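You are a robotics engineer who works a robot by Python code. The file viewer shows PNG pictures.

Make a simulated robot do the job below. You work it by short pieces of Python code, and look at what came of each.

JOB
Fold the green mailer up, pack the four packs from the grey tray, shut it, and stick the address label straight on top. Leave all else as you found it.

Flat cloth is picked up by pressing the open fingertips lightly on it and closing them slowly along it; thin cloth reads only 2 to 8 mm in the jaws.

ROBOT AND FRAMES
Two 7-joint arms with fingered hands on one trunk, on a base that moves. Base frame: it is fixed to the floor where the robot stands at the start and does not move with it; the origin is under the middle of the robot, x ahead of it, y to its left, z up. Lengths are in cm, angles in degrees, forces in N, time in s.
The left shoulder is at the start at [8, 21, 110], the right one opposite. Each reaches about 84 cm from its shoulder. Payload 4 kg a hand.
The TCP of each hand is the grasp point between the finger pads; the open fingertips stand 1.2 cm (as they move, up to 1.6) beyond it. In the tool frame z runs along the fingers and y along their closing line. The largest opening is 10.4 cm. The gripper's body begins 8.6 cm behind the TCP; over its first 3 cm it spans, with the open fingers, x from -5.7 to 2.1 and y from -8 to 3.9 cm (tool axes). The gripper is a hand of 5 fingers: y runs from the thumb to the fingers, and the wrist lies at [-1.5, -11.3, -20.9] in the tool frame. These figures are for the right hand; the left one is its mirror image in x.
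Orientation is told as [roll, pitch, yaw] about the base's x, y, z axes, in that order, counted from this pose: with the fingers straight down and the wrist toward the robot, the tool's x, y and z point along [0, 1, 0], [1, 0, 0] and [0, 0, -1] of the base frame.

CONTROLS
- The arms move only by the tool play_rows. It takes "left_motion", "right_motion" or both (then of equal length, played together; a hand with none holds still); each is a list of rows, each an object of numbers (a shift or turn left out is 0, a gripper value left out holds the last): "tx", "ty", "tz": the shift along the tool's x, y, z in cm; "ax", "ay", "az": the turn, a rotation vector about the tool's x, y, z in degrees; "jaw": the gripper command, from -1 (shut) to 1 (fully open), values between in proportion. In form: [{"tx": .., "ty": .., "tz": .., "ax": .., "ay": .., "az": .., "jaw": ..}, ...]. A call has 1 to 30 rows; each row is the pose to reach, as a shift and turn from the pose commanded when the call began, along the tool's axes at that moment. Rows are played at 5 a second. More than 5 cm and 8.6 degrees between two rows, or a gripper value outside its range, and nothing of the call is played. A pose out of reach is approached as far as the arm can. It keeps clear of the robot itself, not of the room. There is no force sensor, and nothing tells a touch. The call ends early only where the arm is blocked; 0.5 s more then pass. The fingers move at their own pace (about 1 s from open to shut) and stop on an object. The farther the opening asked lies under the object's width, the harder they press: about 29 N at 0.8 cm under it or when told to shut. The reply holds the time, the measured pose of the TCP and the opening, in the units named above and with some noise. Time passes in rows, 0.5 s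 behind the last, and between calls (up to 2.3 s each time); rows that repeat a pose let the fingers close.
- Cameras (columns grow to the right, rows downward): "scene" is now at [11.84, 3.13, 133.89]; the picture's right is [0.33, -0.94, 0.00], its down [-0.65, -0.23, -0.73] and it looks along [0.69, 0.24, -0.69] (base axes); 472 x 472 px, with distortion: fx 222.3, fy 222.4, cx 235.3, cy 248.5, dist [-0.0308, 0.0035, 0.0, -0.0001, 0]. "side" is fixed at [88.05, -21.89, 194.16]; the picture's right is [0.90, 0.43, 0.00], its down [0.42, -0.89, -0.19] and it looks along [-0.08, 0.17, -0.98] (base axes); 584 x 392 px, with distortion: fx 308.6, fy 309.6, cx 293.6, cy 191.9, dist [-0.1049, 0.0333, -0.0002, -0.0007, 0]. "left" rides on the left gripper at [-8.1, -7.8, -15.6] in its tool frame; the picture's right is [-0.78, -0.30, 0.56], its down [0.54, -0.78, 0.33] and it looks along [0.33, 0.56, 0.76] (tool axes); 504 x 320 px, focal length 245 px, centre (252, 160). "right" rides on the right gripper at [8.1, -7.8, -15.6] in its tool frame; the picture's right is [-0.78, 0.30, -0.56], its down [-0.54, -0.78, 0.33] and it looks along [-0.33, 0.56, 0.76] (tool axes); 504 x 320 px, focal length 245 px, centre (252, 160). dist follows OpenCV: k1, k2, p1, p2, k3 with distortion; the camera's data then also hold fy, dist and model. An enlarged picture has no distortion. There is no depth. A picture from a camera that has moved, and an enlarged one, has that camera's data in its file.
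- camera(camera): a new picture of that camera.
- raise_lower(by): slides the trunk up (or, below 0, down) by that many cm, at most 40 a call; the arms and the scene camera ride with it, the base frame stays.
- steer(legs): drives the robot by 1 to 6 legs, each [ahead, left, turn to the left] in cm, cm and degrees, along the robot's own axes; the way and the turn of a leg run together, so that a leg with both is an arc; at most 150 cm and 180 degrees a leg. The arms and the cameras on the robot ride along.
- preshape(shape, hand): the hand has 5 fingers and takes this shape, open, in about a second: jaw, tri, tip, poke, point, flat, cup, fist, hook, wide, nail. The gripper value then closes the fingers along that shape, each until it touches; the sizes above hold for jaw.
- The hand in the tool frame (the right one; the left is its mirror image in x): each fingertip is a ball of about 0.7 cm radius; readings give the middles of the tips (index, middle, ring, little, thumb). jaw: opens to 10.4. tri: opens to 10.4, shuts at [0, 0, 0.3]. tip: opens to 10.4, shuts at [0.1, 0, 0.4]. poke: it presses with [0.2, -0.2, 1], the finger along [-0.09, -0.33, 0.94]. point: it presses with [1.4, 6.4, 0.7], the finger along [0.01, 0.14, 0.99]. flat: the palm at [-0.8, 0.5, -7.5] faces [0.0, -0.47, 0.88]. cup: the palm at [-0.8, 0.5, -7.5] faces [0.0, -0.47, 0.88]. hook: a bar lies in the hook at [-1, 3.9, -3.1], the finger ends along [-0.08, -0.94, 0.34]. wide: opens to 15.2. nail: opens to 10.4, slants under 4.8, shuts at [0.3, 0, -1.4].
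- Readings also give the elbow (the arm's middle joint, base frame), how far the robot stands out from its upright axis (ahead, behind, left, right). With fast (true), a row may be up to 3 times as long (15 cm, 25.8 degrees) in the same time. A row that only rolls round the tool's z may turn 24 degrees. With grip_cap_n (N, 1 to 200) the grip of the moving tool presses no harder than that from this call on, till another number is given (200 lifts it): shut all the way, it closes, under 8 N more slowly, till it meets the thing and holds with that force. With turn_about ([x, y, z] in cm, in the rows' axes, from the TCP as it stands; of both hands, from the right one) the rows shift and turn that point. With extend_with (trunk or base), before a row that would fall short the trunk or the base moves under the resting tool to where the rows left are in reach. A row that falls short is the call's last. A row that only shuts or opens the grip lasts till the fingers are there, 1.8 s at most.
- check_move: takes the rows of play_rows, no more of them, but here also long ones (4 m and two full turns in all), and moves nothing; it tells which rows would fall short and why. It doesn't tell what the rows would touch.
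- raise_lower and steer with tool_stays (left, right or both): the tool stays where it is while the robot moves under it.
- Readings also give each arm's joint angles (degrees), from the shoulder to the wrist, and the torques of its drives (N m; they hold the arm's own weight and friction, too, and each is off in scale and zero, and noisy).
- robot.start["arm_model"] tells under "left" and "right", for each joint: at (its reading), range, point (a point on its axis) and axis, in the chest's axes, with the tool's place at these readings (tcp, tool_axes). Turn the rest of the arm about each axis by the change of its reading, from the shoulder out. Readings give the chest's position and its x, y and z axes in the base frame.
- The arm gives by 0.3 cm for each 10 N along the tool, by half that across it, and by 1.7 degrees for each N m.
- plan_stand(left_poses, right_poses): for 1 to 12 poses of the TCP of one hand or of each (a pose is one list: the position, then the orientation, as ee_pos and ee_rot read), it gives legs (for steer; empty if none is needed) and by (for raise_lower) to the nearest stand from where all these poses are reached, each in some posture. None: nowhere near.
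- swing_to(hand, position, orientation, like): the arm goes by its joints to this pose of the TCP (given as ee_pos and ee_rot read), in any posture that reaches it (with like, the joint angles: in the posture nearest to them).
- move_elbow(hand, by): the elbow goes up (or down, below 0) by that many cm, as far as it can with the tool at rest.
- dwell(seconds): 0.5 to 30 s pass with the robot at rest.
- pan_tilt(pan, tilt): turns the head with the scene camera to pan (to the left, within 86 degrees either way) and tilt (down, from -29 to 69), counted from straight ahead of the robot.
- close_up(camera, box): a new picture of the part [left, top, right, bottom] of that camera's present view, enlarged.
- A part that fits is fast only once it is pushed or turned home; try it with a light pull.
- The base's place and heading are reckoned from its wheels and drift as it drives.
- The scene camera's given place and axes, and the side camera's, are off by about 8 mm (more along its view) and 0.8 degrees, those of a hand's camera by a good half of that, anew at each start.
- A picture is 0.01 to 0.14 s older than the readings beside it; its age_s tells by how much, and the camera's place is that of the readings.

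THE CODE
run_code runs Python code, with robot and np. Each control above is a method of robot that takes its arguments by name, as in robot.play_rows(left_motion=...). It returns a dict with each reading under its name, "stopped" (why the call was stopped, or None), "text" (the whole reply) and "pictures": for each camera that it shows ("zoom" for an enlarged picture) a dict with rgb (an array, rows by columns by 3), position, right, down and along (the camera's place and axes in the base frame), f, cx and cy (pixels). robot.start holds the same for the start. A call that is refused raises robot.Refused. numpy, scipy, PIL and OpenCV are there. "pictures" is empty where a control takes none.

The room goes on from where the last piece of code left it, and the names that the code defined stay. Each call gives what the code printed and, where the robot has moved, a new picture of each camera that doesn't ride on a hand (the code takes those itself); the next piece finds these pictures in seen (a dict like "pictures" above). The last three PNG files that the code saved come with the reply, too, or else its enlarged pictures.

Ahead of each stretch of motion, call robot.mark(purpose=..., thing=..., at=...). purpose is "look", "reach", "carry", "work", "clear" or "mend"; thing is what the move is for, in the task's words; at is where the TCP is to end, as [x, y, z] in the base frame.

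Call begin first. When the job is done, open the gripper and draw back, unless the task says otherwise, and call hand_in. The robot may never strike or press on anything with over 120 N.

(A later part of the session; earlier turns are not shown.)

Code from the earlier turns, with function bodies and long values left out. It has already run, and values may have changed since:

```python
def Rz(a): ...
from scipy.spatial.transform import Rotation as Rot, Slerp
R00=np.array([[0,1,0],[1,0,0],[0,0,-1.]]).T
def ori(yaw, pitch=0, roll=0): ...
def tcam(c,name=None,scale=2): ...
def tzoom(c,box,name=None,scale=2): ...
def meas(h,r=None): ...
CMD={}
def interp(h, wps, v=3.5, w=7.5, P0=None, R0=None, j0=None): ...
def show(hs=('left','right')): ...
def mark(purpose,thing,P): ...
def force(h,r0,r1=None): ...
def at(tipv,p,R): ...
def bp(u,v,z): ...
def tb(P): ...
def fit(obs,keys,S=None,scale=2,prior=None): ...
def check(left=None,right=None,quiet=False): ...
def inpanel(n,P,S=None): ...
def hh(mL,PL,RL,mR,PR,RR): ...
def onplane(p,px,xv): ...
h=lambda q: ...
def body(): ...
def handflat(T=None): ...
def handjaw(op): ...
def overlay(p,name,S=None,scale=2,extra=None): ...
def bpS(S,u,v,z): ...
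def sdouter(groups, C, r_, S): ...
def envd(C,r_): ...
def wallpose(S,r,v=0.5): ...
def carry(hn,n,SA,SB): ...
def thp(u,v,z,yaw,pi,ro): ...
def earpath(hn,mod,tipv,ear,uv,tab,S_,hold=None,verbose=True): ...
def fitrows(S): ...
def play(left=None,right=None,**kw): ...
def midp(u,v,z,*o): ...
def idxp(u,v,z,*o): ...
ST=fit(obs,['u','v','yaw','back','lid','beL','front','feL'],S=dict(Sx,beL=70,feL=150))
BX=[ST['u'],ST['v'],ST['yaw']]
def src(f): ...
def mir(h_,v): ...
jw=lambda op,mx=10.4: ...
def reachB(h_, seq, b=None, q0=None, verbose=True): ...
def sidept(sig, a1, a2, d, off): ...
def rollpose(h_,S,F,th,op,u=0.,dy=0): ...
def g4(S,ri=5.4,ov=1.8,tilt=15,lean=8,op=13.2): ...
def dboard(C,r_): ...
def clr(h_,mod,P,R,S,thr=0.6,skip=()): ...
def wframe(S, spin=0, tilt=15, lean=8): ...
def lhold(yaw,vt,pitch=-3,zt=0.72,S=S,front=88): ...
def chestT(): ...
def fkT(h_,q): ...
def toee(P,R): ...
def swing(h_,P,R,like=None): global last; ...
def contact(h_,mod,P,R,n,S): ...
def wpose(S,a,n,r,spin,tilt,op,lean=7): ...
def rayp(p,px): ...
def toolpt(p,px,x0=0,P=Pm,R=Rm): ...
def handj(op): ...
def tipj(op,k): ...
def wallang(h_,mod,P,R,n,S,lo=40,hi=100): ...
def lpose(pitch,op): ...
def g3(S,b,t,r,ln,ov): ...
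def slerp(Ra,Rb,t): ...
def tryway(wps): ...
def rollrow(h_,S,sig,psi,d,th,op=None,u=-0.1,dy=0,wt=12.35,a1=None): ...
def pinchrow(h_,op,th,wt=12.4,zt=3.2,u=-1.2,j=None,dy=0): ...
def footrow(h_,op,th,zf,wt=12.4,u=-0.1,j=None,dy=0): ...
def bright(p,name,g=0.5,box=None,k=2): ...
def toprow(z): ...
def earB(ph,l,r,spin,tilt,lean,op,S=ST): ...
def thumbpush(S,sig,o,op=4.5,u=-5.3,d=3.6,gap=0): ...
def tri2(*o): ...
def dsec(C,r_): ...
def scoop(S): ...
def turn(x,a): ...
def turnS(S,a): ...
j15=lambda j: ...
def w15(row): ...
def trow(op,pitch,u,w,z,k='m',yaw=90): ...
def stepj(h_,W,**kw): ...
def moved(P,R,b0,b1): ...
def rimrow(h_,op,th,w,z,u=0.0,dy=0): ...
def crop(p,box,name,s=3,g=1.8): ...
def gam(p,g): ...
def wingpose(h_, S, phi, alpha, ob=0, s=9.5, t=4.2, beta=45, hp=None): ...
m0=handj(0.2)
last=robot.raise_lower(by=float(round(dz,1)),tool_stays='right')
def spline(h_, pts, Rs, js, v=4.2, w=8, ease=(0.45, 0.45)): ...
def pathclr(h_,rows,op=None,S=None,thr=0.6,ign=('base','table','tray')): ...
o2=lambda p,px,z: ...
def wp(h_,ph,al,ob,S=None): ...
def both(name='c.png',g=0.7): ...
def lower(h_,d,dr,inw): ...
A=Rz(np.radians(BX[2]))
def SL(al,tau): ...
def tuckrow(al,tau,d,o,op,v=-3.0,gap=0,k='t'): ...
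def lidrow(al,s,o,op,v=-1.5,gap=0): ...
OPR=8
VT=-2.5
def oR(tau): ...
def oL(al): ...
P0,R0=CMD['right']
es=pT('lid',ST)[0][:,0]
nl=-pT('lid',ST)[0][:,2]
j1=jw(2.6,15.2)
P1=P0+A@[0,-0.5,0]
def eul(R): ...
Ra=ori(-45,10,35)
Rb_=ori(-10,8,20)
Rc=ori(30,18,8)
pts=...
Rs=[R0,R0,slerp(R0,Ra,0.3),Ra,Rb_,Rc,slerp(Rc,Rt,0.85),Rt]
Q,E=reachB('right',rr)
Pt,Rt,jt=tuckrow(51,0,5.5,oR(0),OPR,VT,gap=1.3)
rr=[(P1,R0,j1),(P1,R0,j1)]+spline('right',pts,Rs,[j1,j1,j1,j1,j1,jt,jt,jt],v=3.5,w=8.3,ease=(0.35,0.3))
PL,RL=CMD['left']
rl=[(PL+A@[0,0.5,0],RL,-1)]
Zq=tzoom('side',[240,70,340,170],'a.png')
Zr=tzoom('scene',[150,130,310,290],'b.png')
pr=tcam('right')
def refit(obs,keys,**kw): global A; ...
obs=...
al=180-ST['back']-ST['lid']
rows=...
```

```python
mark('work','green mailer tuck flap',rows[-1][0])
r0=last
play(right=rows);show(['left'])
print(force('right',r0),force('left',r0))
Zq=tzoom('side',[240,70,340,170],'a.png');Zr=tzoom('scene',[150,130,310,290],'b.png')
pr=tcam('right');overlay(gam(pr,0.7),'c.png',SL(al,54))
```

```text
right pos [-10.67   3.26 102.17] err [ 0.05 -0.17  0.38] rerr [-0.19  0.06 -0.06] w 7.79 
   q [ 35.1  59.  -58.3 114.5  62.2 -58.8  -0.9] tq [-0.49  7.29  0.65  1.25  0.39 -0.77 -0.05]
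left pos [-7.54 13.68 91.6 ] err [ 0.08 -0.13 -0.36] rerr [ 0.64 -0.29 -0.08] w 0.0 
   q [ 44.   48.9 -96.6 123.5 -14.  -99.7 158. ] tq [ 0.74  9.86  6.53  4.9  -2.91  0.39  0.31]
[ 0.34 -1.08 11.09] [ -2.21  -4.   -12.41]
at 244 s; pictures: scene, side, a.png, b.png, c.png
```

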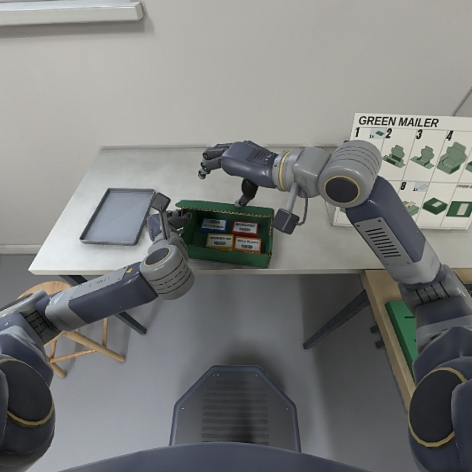

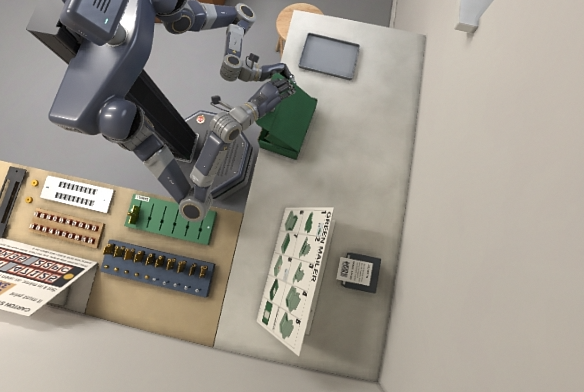

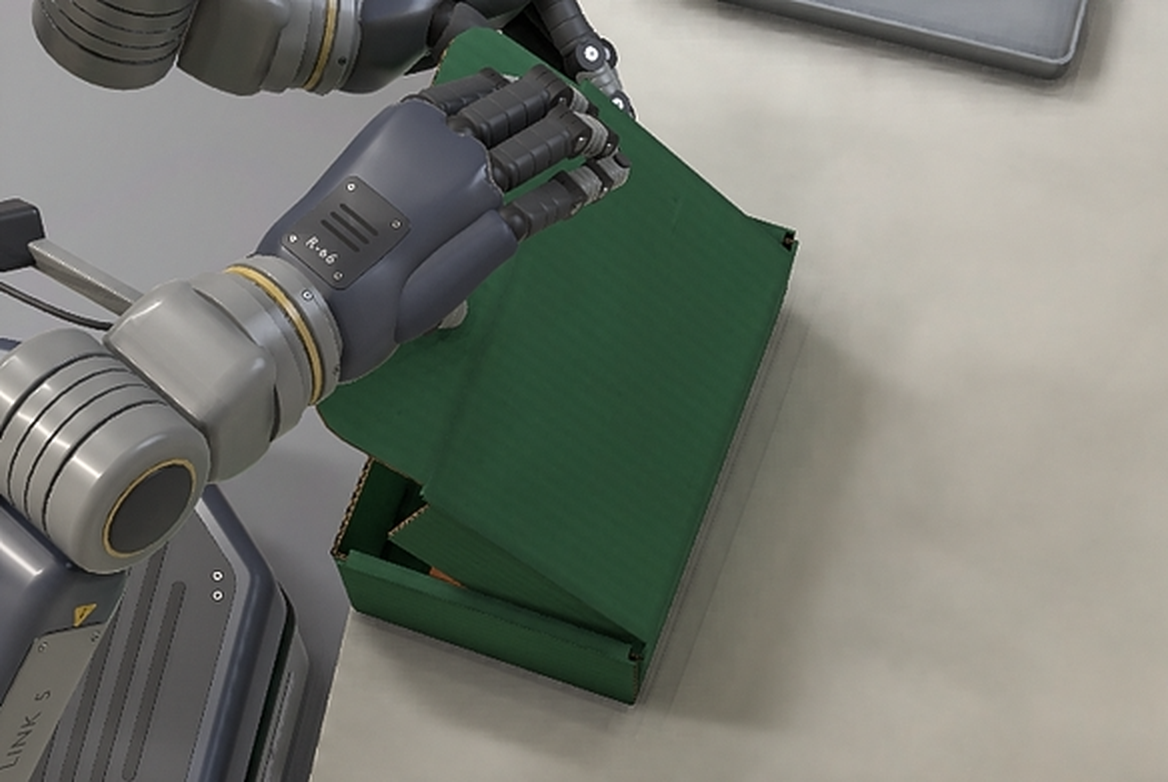

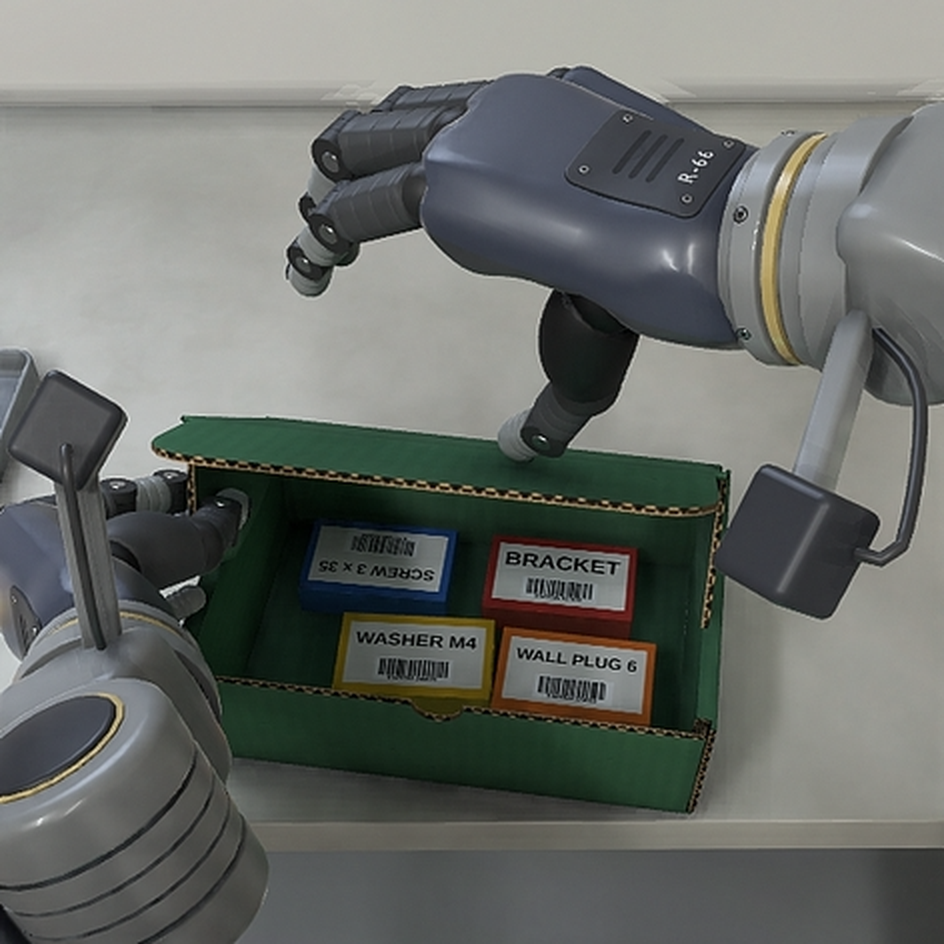

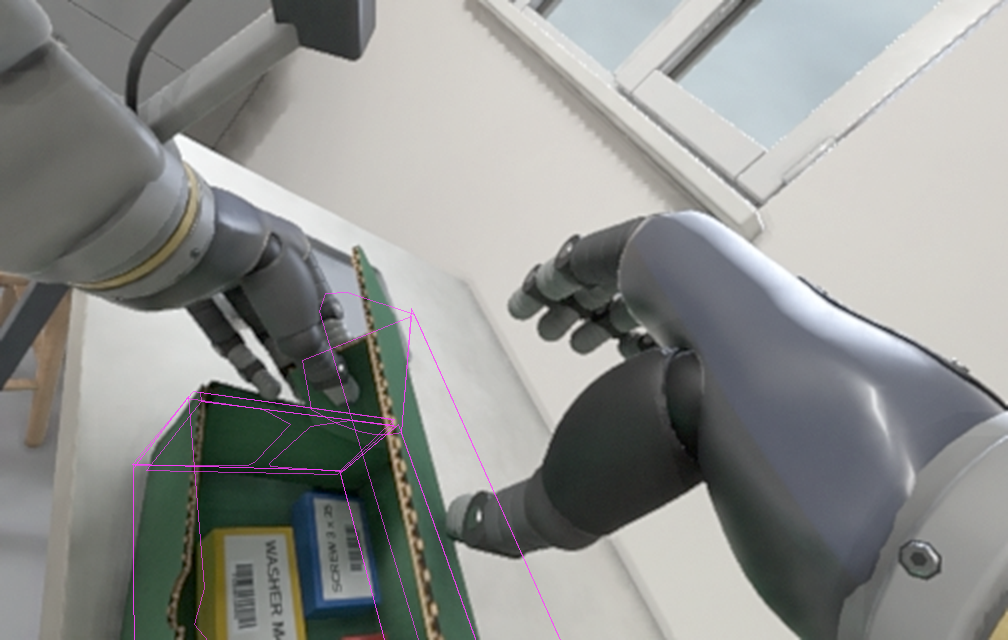

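```python
obs=[(Zq,(421,497),'lid',(28.65,-10.4)),(Zq,(632,703),'base',(7.35,-11.45)),(Zq,(353,610),'base',(-7.4,-11.45)),(Zq,(641,657),'back',(14.35,-11.2)),(Zq,(797,245),'back',(14.35,11.2)),(Zq,(334,553),'front',(-14.45,-11.2)),(Zq,(390,536),'wingR',(25.8,-16.5)),
(Zr,(182,418),'lid',(28.65,10.4)),(Zr,(729,470),'lid',(28.65,-10.4)),(Zr,(709,738),'front',(-14.45,-11.2)),(Zr,(692,812),'base',(-7.4,-11.45)),(pr,(206,388),'front',(-14.45,11.2)),(Zr,(180,457),'tuck',(35.1,7.95)),(Zr,(675,513),'tuck',(35.1,-7.95)),(pr,(357,247),'tuck',(34.5,9.35)),(Zq,(325,425),'tuck',(34.5,-9.35))]
refit(obs,['u','v','yaw','back','lid','wingR','front','tuck','z','tilt','roll'],tuck=20,yaw=-9)
overlay(Zq,'a.png',ST);overlay(Zr,'b.png',ST);overlay(gam(pr,0.7),'c.png',ST)
Pm,Rm=meas('right');print(inpanel('tuck',Pm+Rm@last['right_fingertips'][4],ST))
Pm,Rm=meas('left');print([inpanel('wingL',Pm+Rm@t,ST).round(2) for t in last['left_fingertips']],[tb(Pm+Rm@t).round(2) for t in last['left_fingertips']])
```

```text
{'u': -7.62, 'v': 2.16, 'yaw': -7.61, 'back': 86.17, 'lid': 50.01, 'wingR': 88.83, 'front': 87.65, 'tuck': 10.94, 'z': 80.45, 'tilt': 0.27, 'roll': 1.12} res [  2.9   1.6  -1.1  -1.2   2.7  -1.8   0.5   1.8  -2.6  -3.7   0.5   1.5   1.3   0.5   5.9  -2.7   0.5   3.5  -2.3  -4.1  -1.5   0.4  -4.9  -1.4
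  15.7  -0.2  -9.1  -4.7  -3.2   3.   -7.8 -12.4]
alpha 43.8
[31.23 -2.35 -1.07]
[array([23.57, 13.32, -1.31]), array([23.05, 14.94, -1.27]), array([22.87, 16.56, -1.35]), array([23.73, 18.32, -1.53]), array([23.74, 14.04,  0.14])] [array([-0.91, 11.49, 11.64]), array([-1.65, 11.48, 10.11]), array([-2.64, 11.58,  8.81]), array([-4.48, 11.78,  8.13]), array([-1.53, 10.04, 11.21])]
at 244 s; pictures: a.png, b.png, c.png
```

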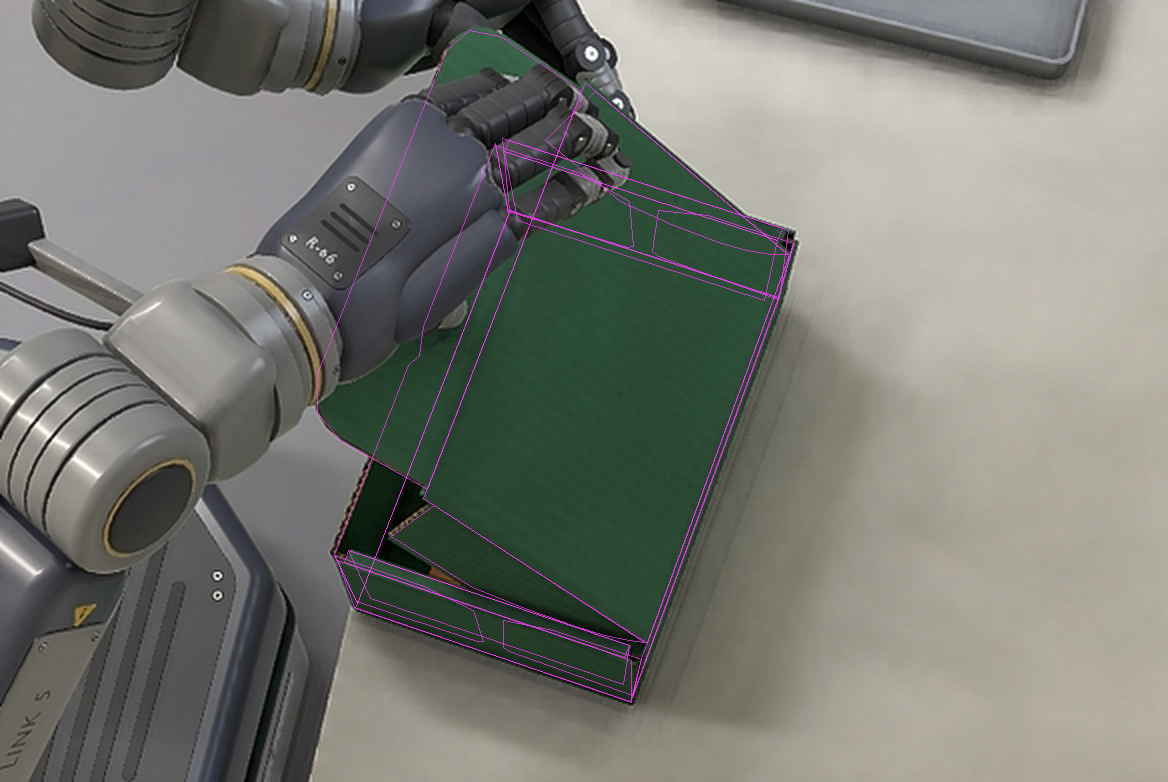

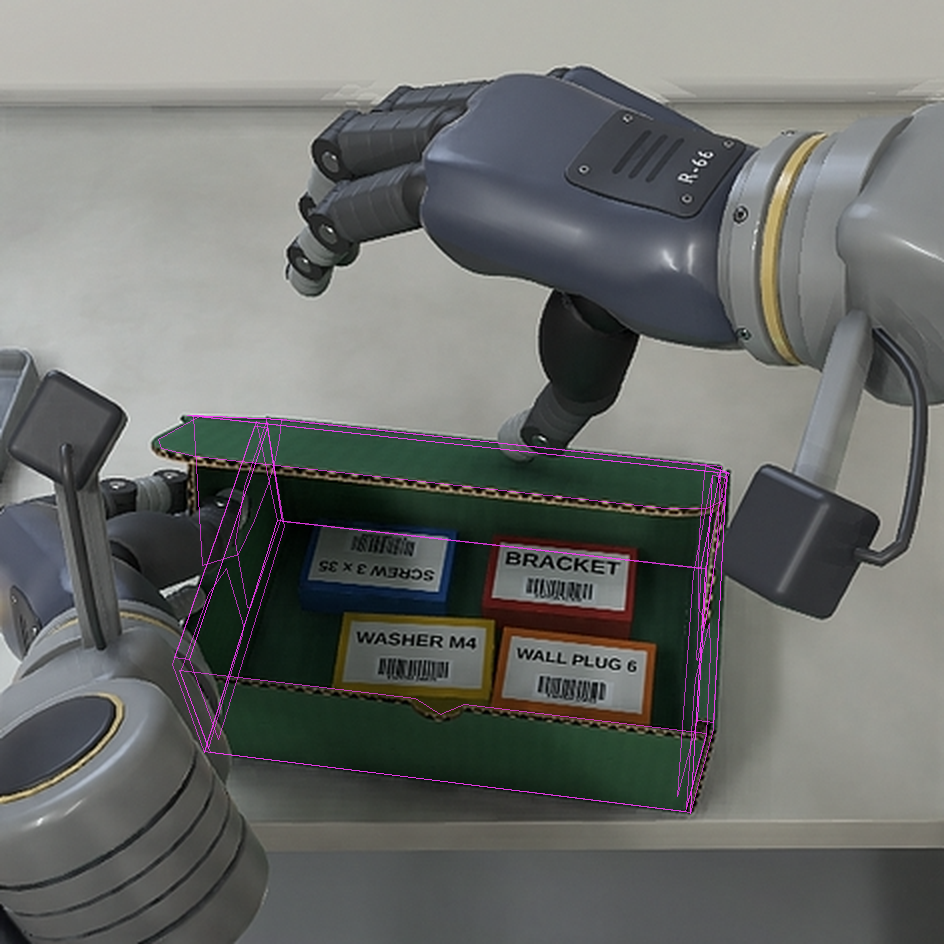

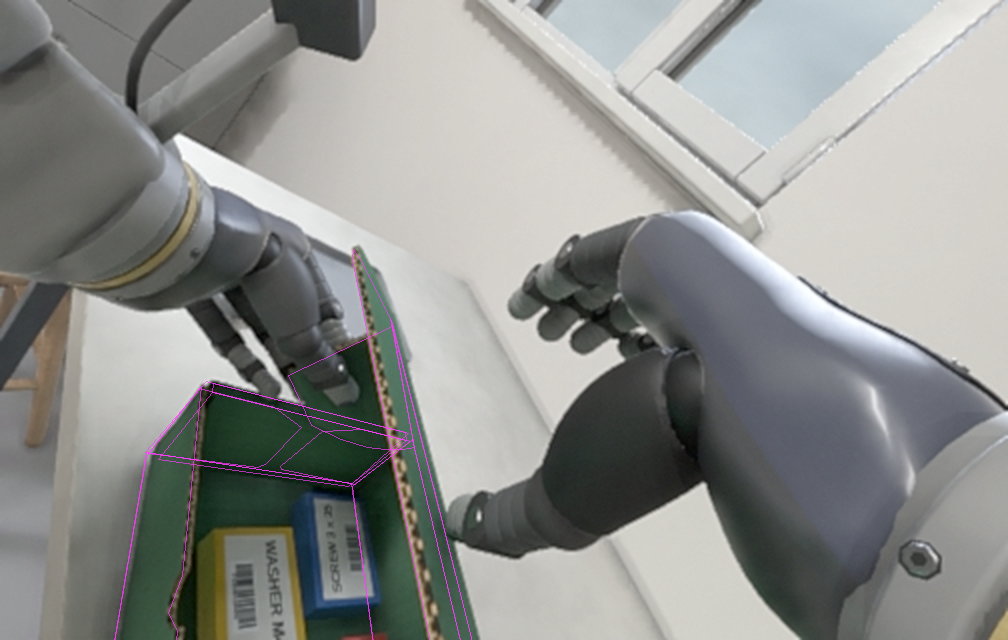

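```python
def oR(x):
    # x: angle of the flap below the level
    return (np.interp(x,[-35,0,60],[80,76,62]),np.interp(x,[-35,0,30,60],[6,12,24,33]),np.interp(x,[-35,0,60],[0,-4,-18]))
VT=-1.0
seq=[]
for al,tau,d in [(46,8,5.8),(45,25,5.7),(44,40,5.6),(44,52,5.5),(43,65,5.2),(42,80,4.8),(40,92,4.5),(36,100,4.2),(28,102,4.0),(20,100,3.9)]:
    r_=tuckrow(al,tau,d,oR(tau-al),OPR,VT);seq.append(r_)
    print(r_[0].round(1),'wrist',(r_[0]+r_[1]@[-1.5,-11.3,-20.9]).round(0),clr('right',handj(OPR),r_[0],r_[1],SL(al,tau),1.2),'hh0',hh(m0,*meas('left'),handj(OPR),r_[0],r_[1]),'Lpinch',clr('left',m0,*meas('left'),SL(al,tau),2).get('tuck'))
reachB('right',seq)
P0,R0=CMD['right'];al=180-ST['back']-ST['lid']
T1=tuckrow(al,ST['tuck'],5.9,oR(-35),OPR,VT,gap=2.0)
th0=P0+R0@tipj(OPR,'t');th1=T1[0]+T1[1]@tipj(OPR,'t');print(th0,th1)
def byt(th,R): return (at(tipj(OPR,'t'),th,R),R,jw(OPR,15.2))
rows=[byt(th0+[0.3,0,1.2],R0),byt(th0+[0.3,0.3,2.8],slerp(R0,T1[1],0.2)),byt(th0*0.6+th1*0.4+[0,0,2.2],slerp(R0,T1[1],0.43)),byt(th0*0.25+th1*0.75+[0,0,1.0],slerp(R0,T1[1],0.66)),byt(th1+[0,0,0.2],slerp(R0,T1[1],0.87)),T1]
pathclr('right',rows,thr=1.5);print(check(right=rows))
```

```text
[-12.6   6.1 102.7] wrist [-15.  -7. 122.] {'tuck': (-0.02, 93)} hh0 5.01 Lpinch None
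[-13.6   6.2 101.2] wrist [-18.  -8. 120.] {'tuck': (-0.02, 93)} hh0 3.78 Lpinch None
[-14.2   6.2  99.8] wrist [-19.  -8. 118.] {'tuck': (-0.02, 93)} hh0 3.27 Lpinch (1.38, 81)
[-14.1   6.1  98.9] wrist [-21.  -9. 116.] {'tuck': (-0.02, 93)} hh0 3.37 Lpinch (0.39, 81)
[-13.7   5.8  97.9] wrist [-23.  -9. 113.] {'tuck': (-0.02, 93)} hh0 3.19 Lpinch (-0.85, 82)
[-12.9   5.5  97. ] wrist [-25. -10. 111.] {'lid': (1.1, 51), 'tuck': (-0.02, 93)} hh0 3.42 Lpinch (-1.11, 84)
[-12.2   5.1  96.2] wrist [-27.  -9. 108.] {'lid': (0.64, 38), 'tuck': (-0.02, 93)} hh0 3.7 Lpinch (-0.88, 85)
[-12.    5.   95.2] wrist [-28.  -9. 106.] {'lid': (0.74, 38), 'tuck': (-0.02, 93)} hh0 3.3 Lpinch (-1.03, 86)
[-12.3   5.1  93.3] wrist [-28.  -9. 104.] {'lid': (0.87, 38), 'tuck': (-0.02, 93)} hh0 2.23 Lpinch (-1.07, 86)
[-12.7   5.2  91.4] wrist [-29.  -9. 102.] {'front': (0.36, 93), 'lid': (0.82, 38), 'tuck': (-0.02, 93)} hh0 1.58 Lpinch (0.19, 86)
right err [0. 0. 0. 0. 0. 0. 0. 0. 0. 0.] q0 [ 17.  80. -54.  92.  82. -83.  -4.] qN [ 35.  27. -75. 122.  11. -56.   2.]
[-12.48  -0.    98.97] [-13.76   1.53 102.91]
   right [-10.4   3.4 103. ] {'tuck': (0.65, 93)}
True
at 244 s; pictures: scene, side
```

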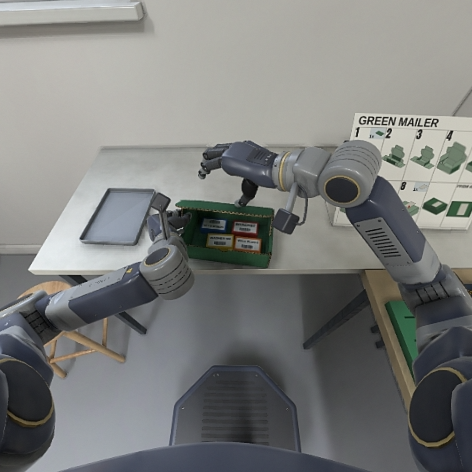

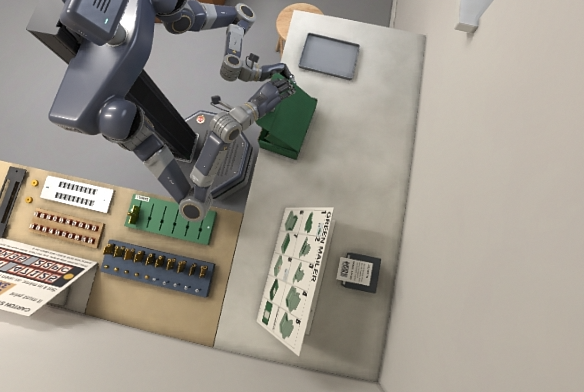

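```python
mark('mend','green mailer tuck flap',rows[-1][0])
play(right=rows);show(['left'])
Zq=tzoom('side',[240,70,340,170],'a.png');Zr=tzoom('scene',[150,130,310,290],'b.png')
pr=tcam('right');overlay(gam(pr,0.7),'c.png',ST)
```

```text
right pos [-12.45   6.01 103.63] err [-0.12 -0.01 -0.04] rerr [-0.13  0.25 -0.17] w 7.91 
   q [ 18.1  83.2 -55.6  91.2  85.3 -81.5  -3.3] tq [ 0.13 11.67  4.73  0.54  0.18  0.91 -0.03]
left pos [-7.62 13.81 91.83] err [ 0.01  0.   -0.13] rerr [ 0.52 -0.03  0.09] w 0.0 
   q [ 44.1  49.  -96.4 123.6 -13.7 -99.7 157.9] tq [ 0.68  6.81  3.24  3.17 -0.78  0.01 -0.04]
at 246 s; pictures: scene, side, a.png, b.png, c.png
```

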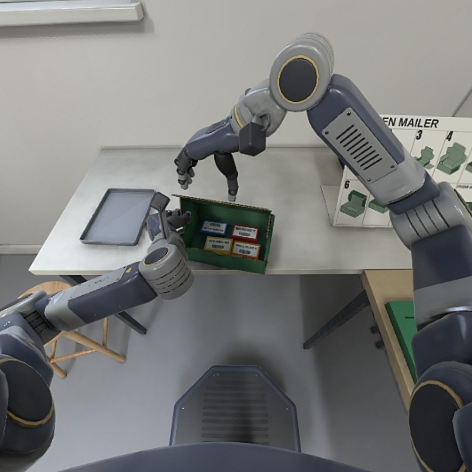

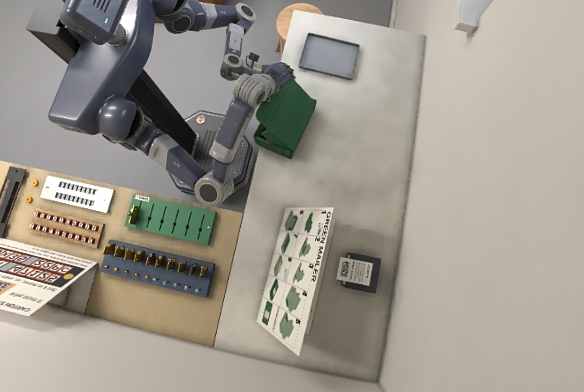

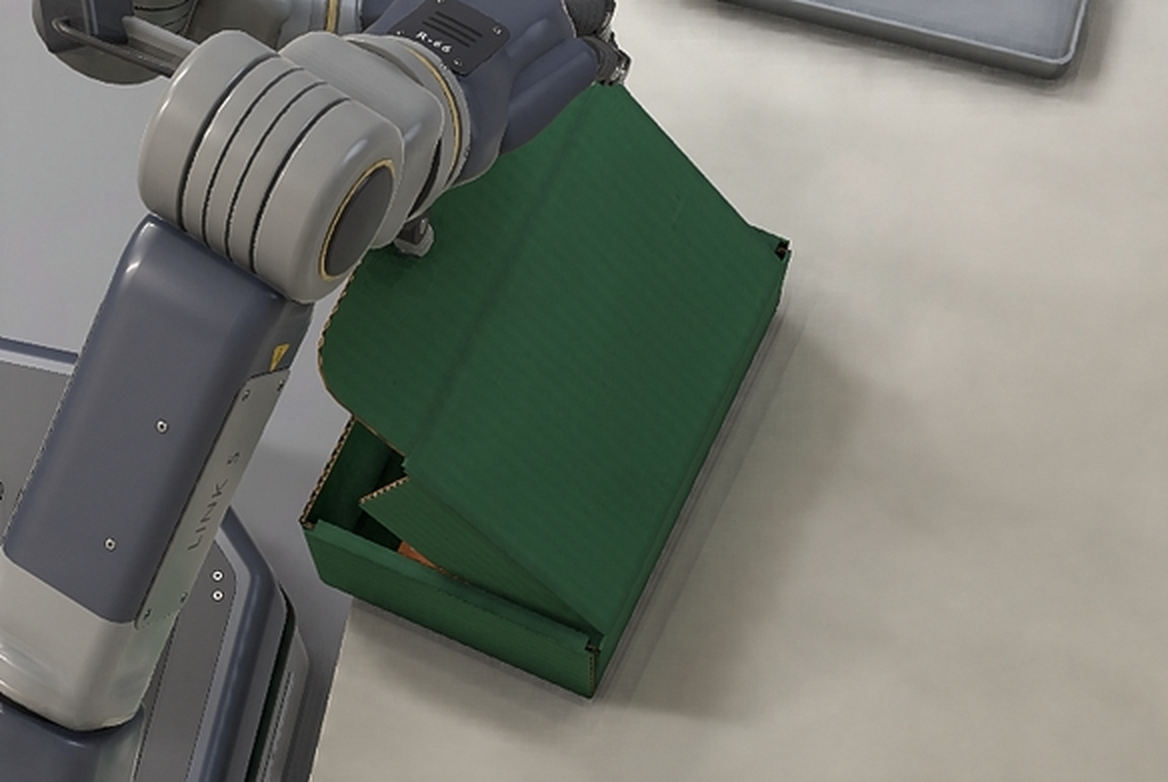

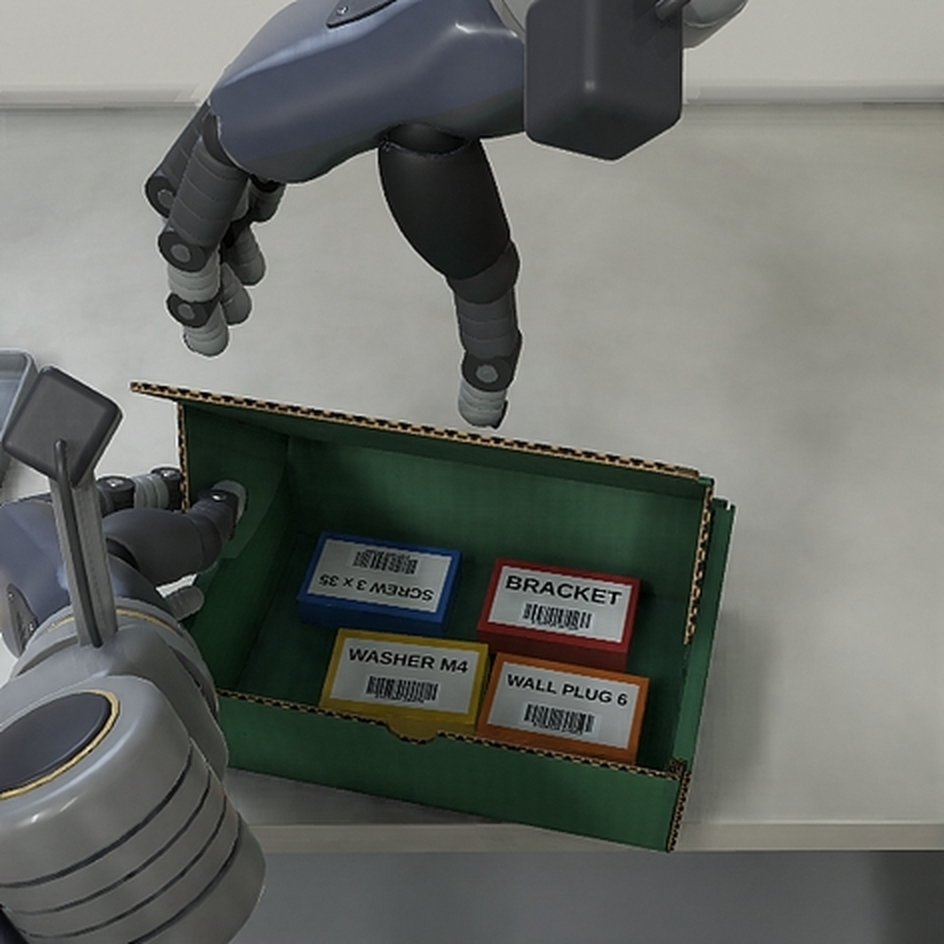

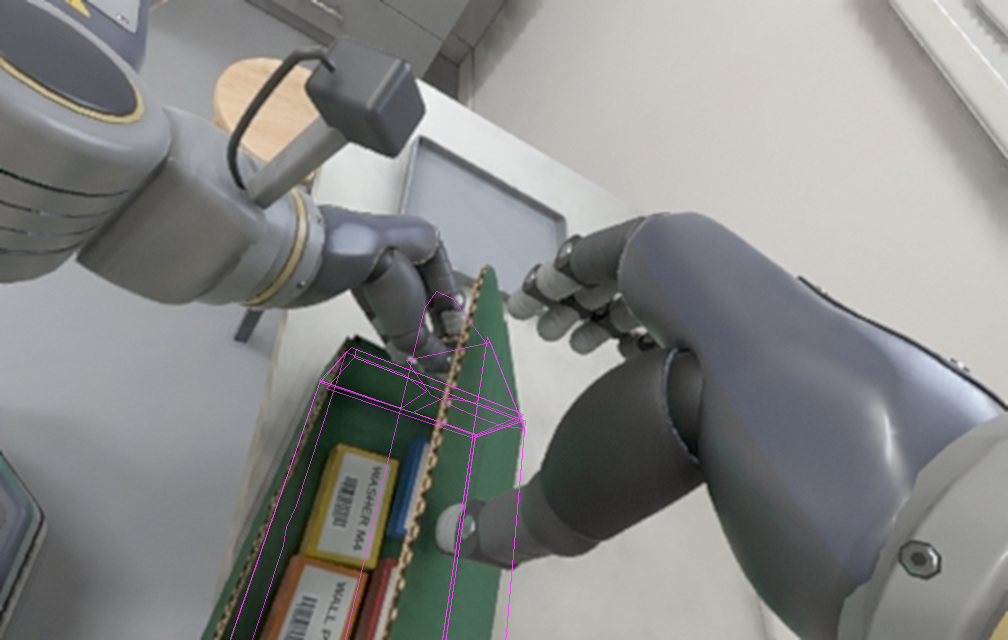

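```python
obs=[(Zq,(403,472),'lid',(28.65,-10.4)),(Zq,(591,698),'base',(7.35,-11.45)),(Zq,(323,583),'base',(-7.4,-11.45)),(Zq,(597,651),'back',(14.35,-11.2)),(Zq,(790,254),'back',(14.35,11.2)),(Zq,(303,522),'front',(-14.45,-11.2)),(Zq,(361,501),'wingR',(25.8,-16.5)),
(Zr,(713,480),'lid',(28.65,-10.4)),(Zr,(683,776),'front',(-14.45,-11.2)),(Zr,(670,851),'base',(-7.4,-11.45)),(Zr,(290,435),'lid',(14.35,10.4)),(Zr,(733,507),'sideR',(7.4,-18.55)),(pr,(346,342),'front',(-14.45,11.2)),(Zr,(133,385),'tuck',(34.2,9.5)),(pr,(488,266),'tuck',(34.2,9.5)),(Zq,(325,385),'tuck',(34.5,-9.35))]
refit(obs,['u','v','yaw','back','lid','wingR','front','tuck','z','tilt','roll'],tuck=3,yaw=-15)
overlay(Zq,'a.png',ST);overlay(Zr,'b.png',ST)
pl=tcam('left');overlay(gam(pl,0.7),'c.png',ST)
Pm,Rm=meas('right');print(inpanel('tuck',Pm+Rm@last['right_fingertips'][4],ST))
Pm,Rm=meas('left');print([inpanel('wingL',Pm+Rm@t,ST).round(2) for t in last['left_fingertips']],[tb(Pm+Rm@t).round(2) for t in last['left_fingertips']],eul(Rm),A.T@Rm)
```

```text
{'u': -8.69, 'v': 2.47, 'yaw': -12.19, 'back': 86.76, 'lid': 44.78, 'wingR': 89.74, 'front': 86.98, 'tuck': 0.18, 'z': 80.16, 'tilt': -0.07, 'roll': 0.12} res [  1.7  -0.3  -1.   -1.5   1.5  -1.    1.5   0.6  -3.8  -2.6  -0.8   2.    2.1   1.    1.    1.3  -1.9  -1.    0.6  -0.6  -0.1  -0.3  -2.5  -0.2
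  -1.   -0.3   5.2  -1.8  -1.7  11.1  -3.4 -11.8]
alpha 48.5
[34.39 -2.05 -0.93]
[array([23.68, 13.4 , -1.04]), array([23.15, 15.06, -1.03]), array([22.93, 16.69, -0.84]), array([23.42, 18.54, -0.92]), array([23.89, 13.93,  0.4 ])] [array([-0.67, 11.42, 11.87]), array([-1.57, 11.41, 10.37]), array([-2.64, 11.22,  9.13]), array([-4.35, 11.3 ,  8.27]), array([-1.2 ,  9.97, 11.67])] [ 70. -10. -64.] [[-0.45  0.14  0.88]
 [-0.09  0.98 -0.2 ]
 [-0.89 -0.17 -0.43]]
at 246 s; pictures: a.png, b.png, c.png
```

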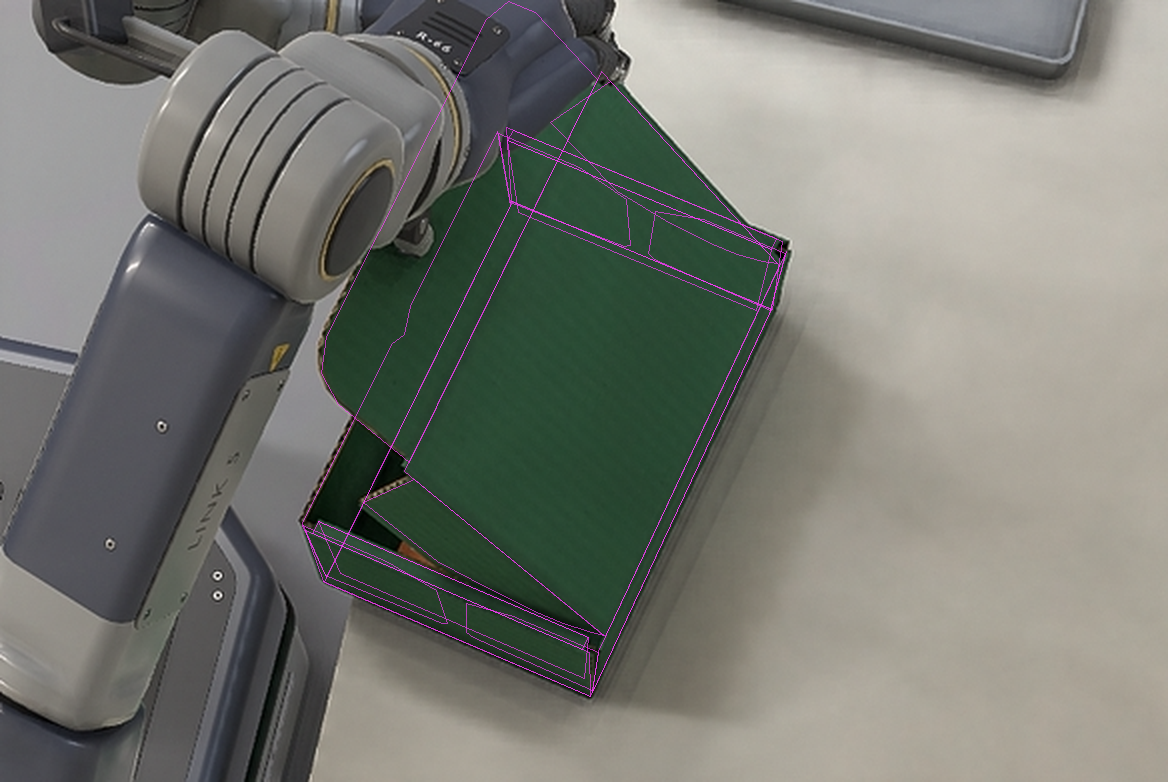

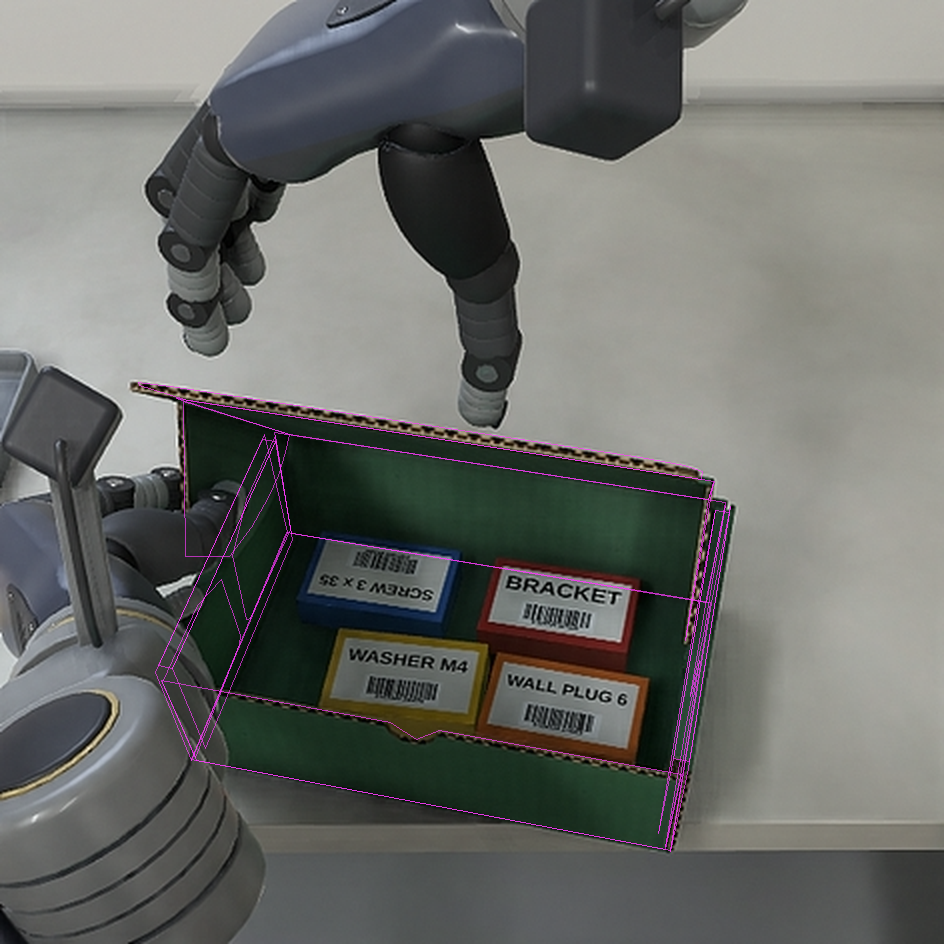

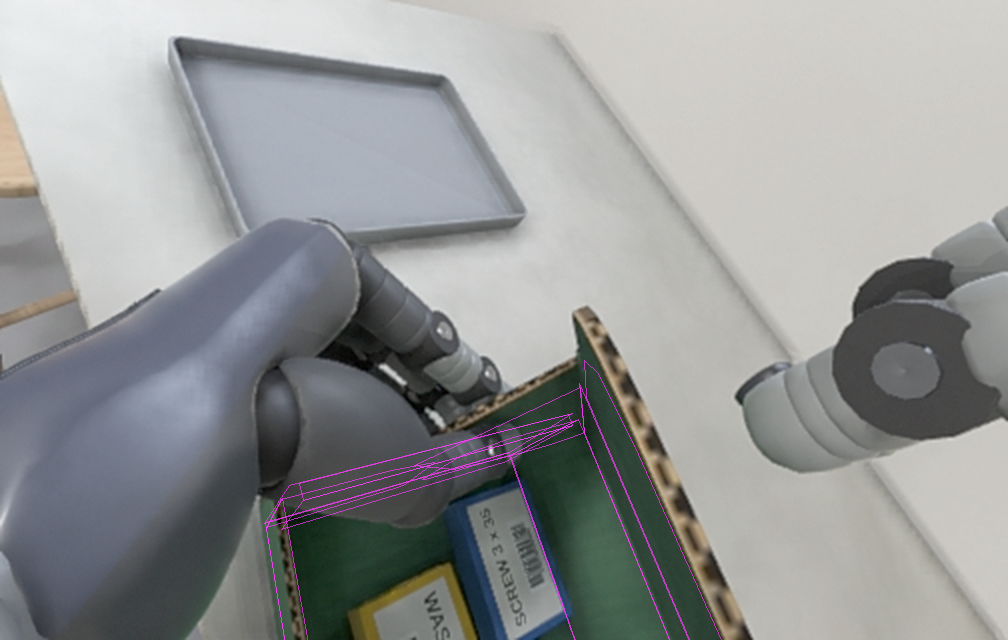

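```python
ST.update(z=80.2,tilt=0,roll=0,wingL=88)
P0,R0=CMD['left']
for dr in (0,8,16):
    Rc=Rot.from_rotvec(A@[0,1,0]*np.radians(dr)).as_matrix()@Rot.from_rotvec(A@[-1,0,0]*np.radians(4)).as_matrix()@R0
    Pc=at(mir('left',tipj(1.1,'t')),bp(0.7,9.75,7.9),Rc)
    print(dr,(A.T@Rc).round(2).tolist(),[tb(Pc+Rc@mir('left',tipj(1.1,k))).round(1) for k in 'imt'],clr('left',handj(1.1),Pc,Rc,ST,1.2))
    print('   tuck',[(tau,clr('left',handj(1.1),Pc,Rc,SL(48.5,tau),3).get('tuck')) for tau in (60,70,80,90)])
    reachB('left',[(Pc,Rc)]);print(check(left=interp('left',[(Pc,Rc,0)])))
```

```text
0 [[-0.45, 0.14, 0.88], [-0.16, 0.96, -0.23], [-0.88, -0.25, -0.41]] [array([ 1.4, 12.3,  7.7]), array([ 0.7, 12. ,  6.3]), array([0.7, 9.7, 7.9])] {'front': (0.68, 12), 'feL': (0.0, 64), 'beL': (0.3, 51), 'wingL': (-0.09, 93), 'sideL': (-0.41, 64), 'rimL': (0.05, 51), 'inL': (0.2, 64)}
   tuck [(60, (2.03, 3)), (70, (1.56, 3)), (80, (1.36, 79)), (90, (0.68, 80))]
left err [0.] q0 [ 47.  44. -98. 117. -16. -90. 161.] qN [ 47.  44. -98. 117. -16. -90. 161.]
True
8 [[-0.57, 0.1, 0.82], [-0.16, 0.96, -0.23], [-0.81, -0.26, -0.53]] [array([ 1.4, 12.3,  7.6]), array([ 0.4, 12. ,  6.3]), array([0.7, 9.8, 7.9])] {'front': (1.08, 66), 'feL': (-0.07, 64), 'beL': (0.38, 51), 'wingL': (-0.09, 93), 'sideL': (-0.41, 64), 'rimL': (0.04, 51), 'inL': (0.2, 64)}
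   tuck [(60, (0.41, 16)), (70, (0.24, 3)), (80, (0.48, 79)), (90, (-0.19, 80))]
left err [0.] q0 [ 41.  46. -89. 116.  -5. -96. 154.] qN [ 41.  46. -89. 116.  -5. -96. 154.]
True
16 [[-0.68, 0.07, 0.73], [-0.16, 0.96, -0.23], [-0.72, -0.28, -0.64]] [array([ 1.3, 12.3,  7.6]), array([ 0.2, 12. ,  6.3]), array([0.7, 9.8, 7.9])] {'feL': (-0.07, 64), 'beL': (0.49, 51), 'wingL': (-0.09, 93), 'sideL': (-0.42, 64), 'rimL': (-0.01, 51), 'inL': (0.2, 64)}
   tuck [(60, (-0.99, 16)), (70, (-0.57, 16)), (80, (-0.13, 79)), (90, (-0.64, 80))]
left err [0.] q0 [  36.   49.  -81.  114.    5. -103.  149.] qN [  36.   49.  -81.  114.    5. -103.  149.]
True
at 246 s; pictures: scene, side
```

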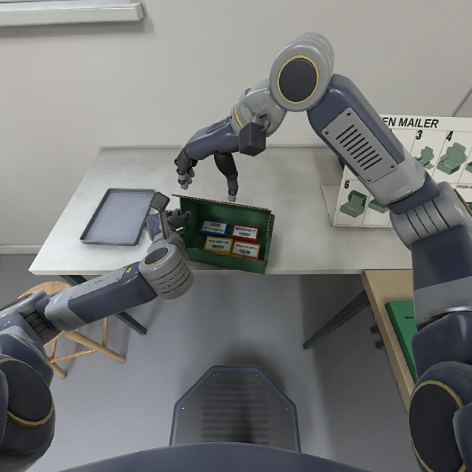

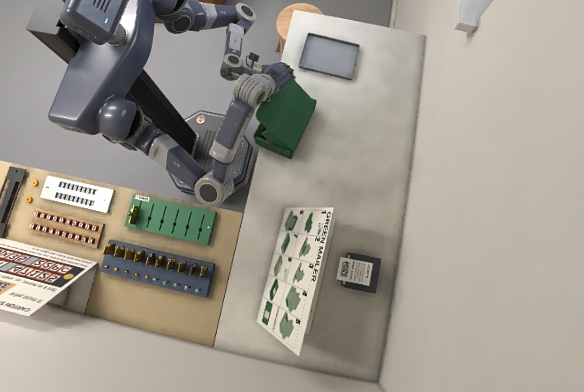

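```python
Rc=Rot.from_rotvec(A@[1,0,0]*np.radians(2)).as_matrix()@R0
Pc=at(mir('left',tipj(1.1,'t')),bp(0.7,9.75,7.85),Rc)
j=jw(3.6);P1=P0+A@[0,0.4,0]
W=[(P1,R0,j),(P1,R0,j),(P1*0.6+Pc*0.4+A@[0,0.2,0],Rc,j),(P1*0.2+Pc*0.8+A@[0,0.1,0],Rc,j),(Pc,Rc,j),(Pc,Rc,-1),(Pc,Rc,-1)]
pathclr('left',W[:5],thr=1.0)
print([tb(Pc+Rc@mir('left',tipj(1.1,k))).round(1) for k in 'imt'])
mark('mend','green mailer left wall and lid wing',Pc)
play(left=W,grip_cap_n=20)
Pm,Rm=meas('left');print(last['left_fingertips'],[tb(Pm+Rm@t).round(2) for t in last['left_fingertips']])
Zq=tzoom('side',[240,70,340,170],'a.png');Zr=tzoom('scene',[150,130,310,290],'b.png')
pl=tcam('left');pr=tcam('right');both()
```

```text
left [-7.5 14.2 92. ] {'wingL': (0.48, 93)}
   left [-7.5 14.2 92. ] {'wingL': (0.48, 93)}
   left [-6.8 14.  90.4] {'wingL': (0.55, 93)}
   left [-6.1 13.5 88.9] {'wingL': (0.91, 93)}
   left [-5.7 13.2 88.1] {'front': (0.77, 12), 'feL': (0.8, 12), 'wingL': (0.77, 81), 'sideL': (0.67, 12), 'rimL': (0.93, 12)}
[array([ 1.4, 12.3,  8. ]), array([ 0.7, 12.2,  6.5]), array([0.7, 9.8, 7.8])]
STOPPED None ['left']
clock: 247.8
left_ee_pos: [64.37, 31.69, 89.85]
left_ee_rot: [-65.3, 7.4, 83.1]
left_gripper_width: 0.51
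left_shape: jaw
left_fingertips: [[-0.63, 0.37, 0.36], [1.04, 0.44, 0.38], [2.55, 0.04, -0.61], [4.34, 1.01, -1.25], [0.11, -2.08, 0.4]]
left_joint angles: [46.4, 38.3, -94.5, 117.9, -24.0, -91.2, 150.5]
left_joint torques: [-3.55, -4.76, -9.09, -6.67, 8.14, -1.13, -1.24]
left_elbow: [27.71, 46.56, 87.37]
right_ee_pos: [59.75, 22.39, 103.72]
right_ee_rot: [0.1, -5.8, 85.6]
right_gripper_width: 8.17
right_shape: wide
right_fingertips: [[0.58, 4.73, 0.4], [-1.08, 4.61, 0.41], [-2.82, 4.88, 0.02], [-4.32, 4.83, -1.48], [0.03, -4.84, 0.38]]
right_joint angles: [18.1, 83.1, -55.7, 90.8, 85.3, -81.4, -3.6]
right_joint torques: [-0.04, 11.72, 4.63, 1.01, 0.31, 1.03, 0.03]
right_elbow: [58.68, -15.79, 106.25]
left joints allow a turn about the tool's z of: [150.0, -100.0]
trunk travel left (down, up): [-48.4, 35.6]
robot x, y, heading: [16.4, 7.16, 12.6]
stands out: [53.8, 27.0, 43.3, 39.0]
chest position: [16.55, 7.13, 111.03]
chest axes: [[0.9746, 0.2241, 0.0018], [-0.2241, 0.9746, -0.0005], [-0.0018, 0.0001, 1.0]]
head pan, tilt: [0.1, 55.0]
left pos [-5.97 14.02 89.85] err [-0.24  0.84  1.76] rerr [ 0.44 -1.47  0.24] w 0.51 
   q [ 46.4  38.3 -94.5 117.9 -24.  -91.2 150.5] tq [-3.55 -4.76 -9.09 -6.67  8.14 -1.13 -1.24]
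Traceback (most recent call last):
  File "code208", line 8, in <module>
    play(left=W,grip_cap_n=20)
    ~~~~^^^^^^^^^^^^^^^^^^^^^^
  File "code63", line 16, in play
    return play0(**fitrows(S),**kw)
  File "code26", line 34, in play
    print('STOPPED',last['stopped'],bad);print(last['text']);show(list(S));sync(list(S) if last['stopped'] else bad);raise Halt('stopped')
                                                                                                                     ^^^^^^^^^^^^^^^^^^^^^
Halt: stopped
at 248 s; pictures: scene, side
```

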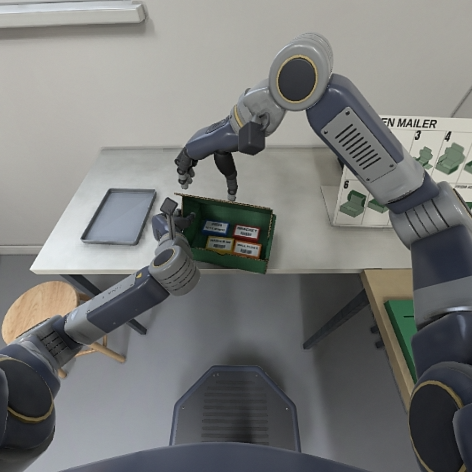

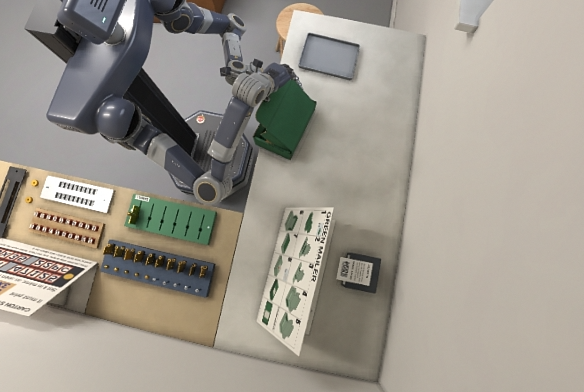

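```python
CMD['left']=(Pc.copy(),Rc.copy())
Pm,Rm=meas('left');print([tb(Pm+Rm@t).round(2) for t in last['left_fingertips']])
print(clr('left',handj(1.0),Pm,Rm,ST,1.6))
Zr=tzoom('scene',[140,180,230,270]);bright(Zr,'b.png',0.7)
Z2=tzoom('right',[130,110,290,220]);bright(Z2,'a.png',0.6)
pl=tcam('left');bright(pl,'c.png',0.6)
```

```text
[array([ 0.86, 12.2 ,  9.92]), array([ 0.17, 12.17,  8.4 ]), array([-1.42, 11.87,  7.5 ]), array([-2.63, 12.84,  6.03]), array([0.24, 9.75, 9.55])]
{'feL': (1.23, 77), 'wingL': (-0.86, 93), 'sideL': (0.61, 64), 'rimL': (0.61, 64), 'inL': (1.26, 64)}
at 248 s; pictures: b.png, a.png, c.png
```

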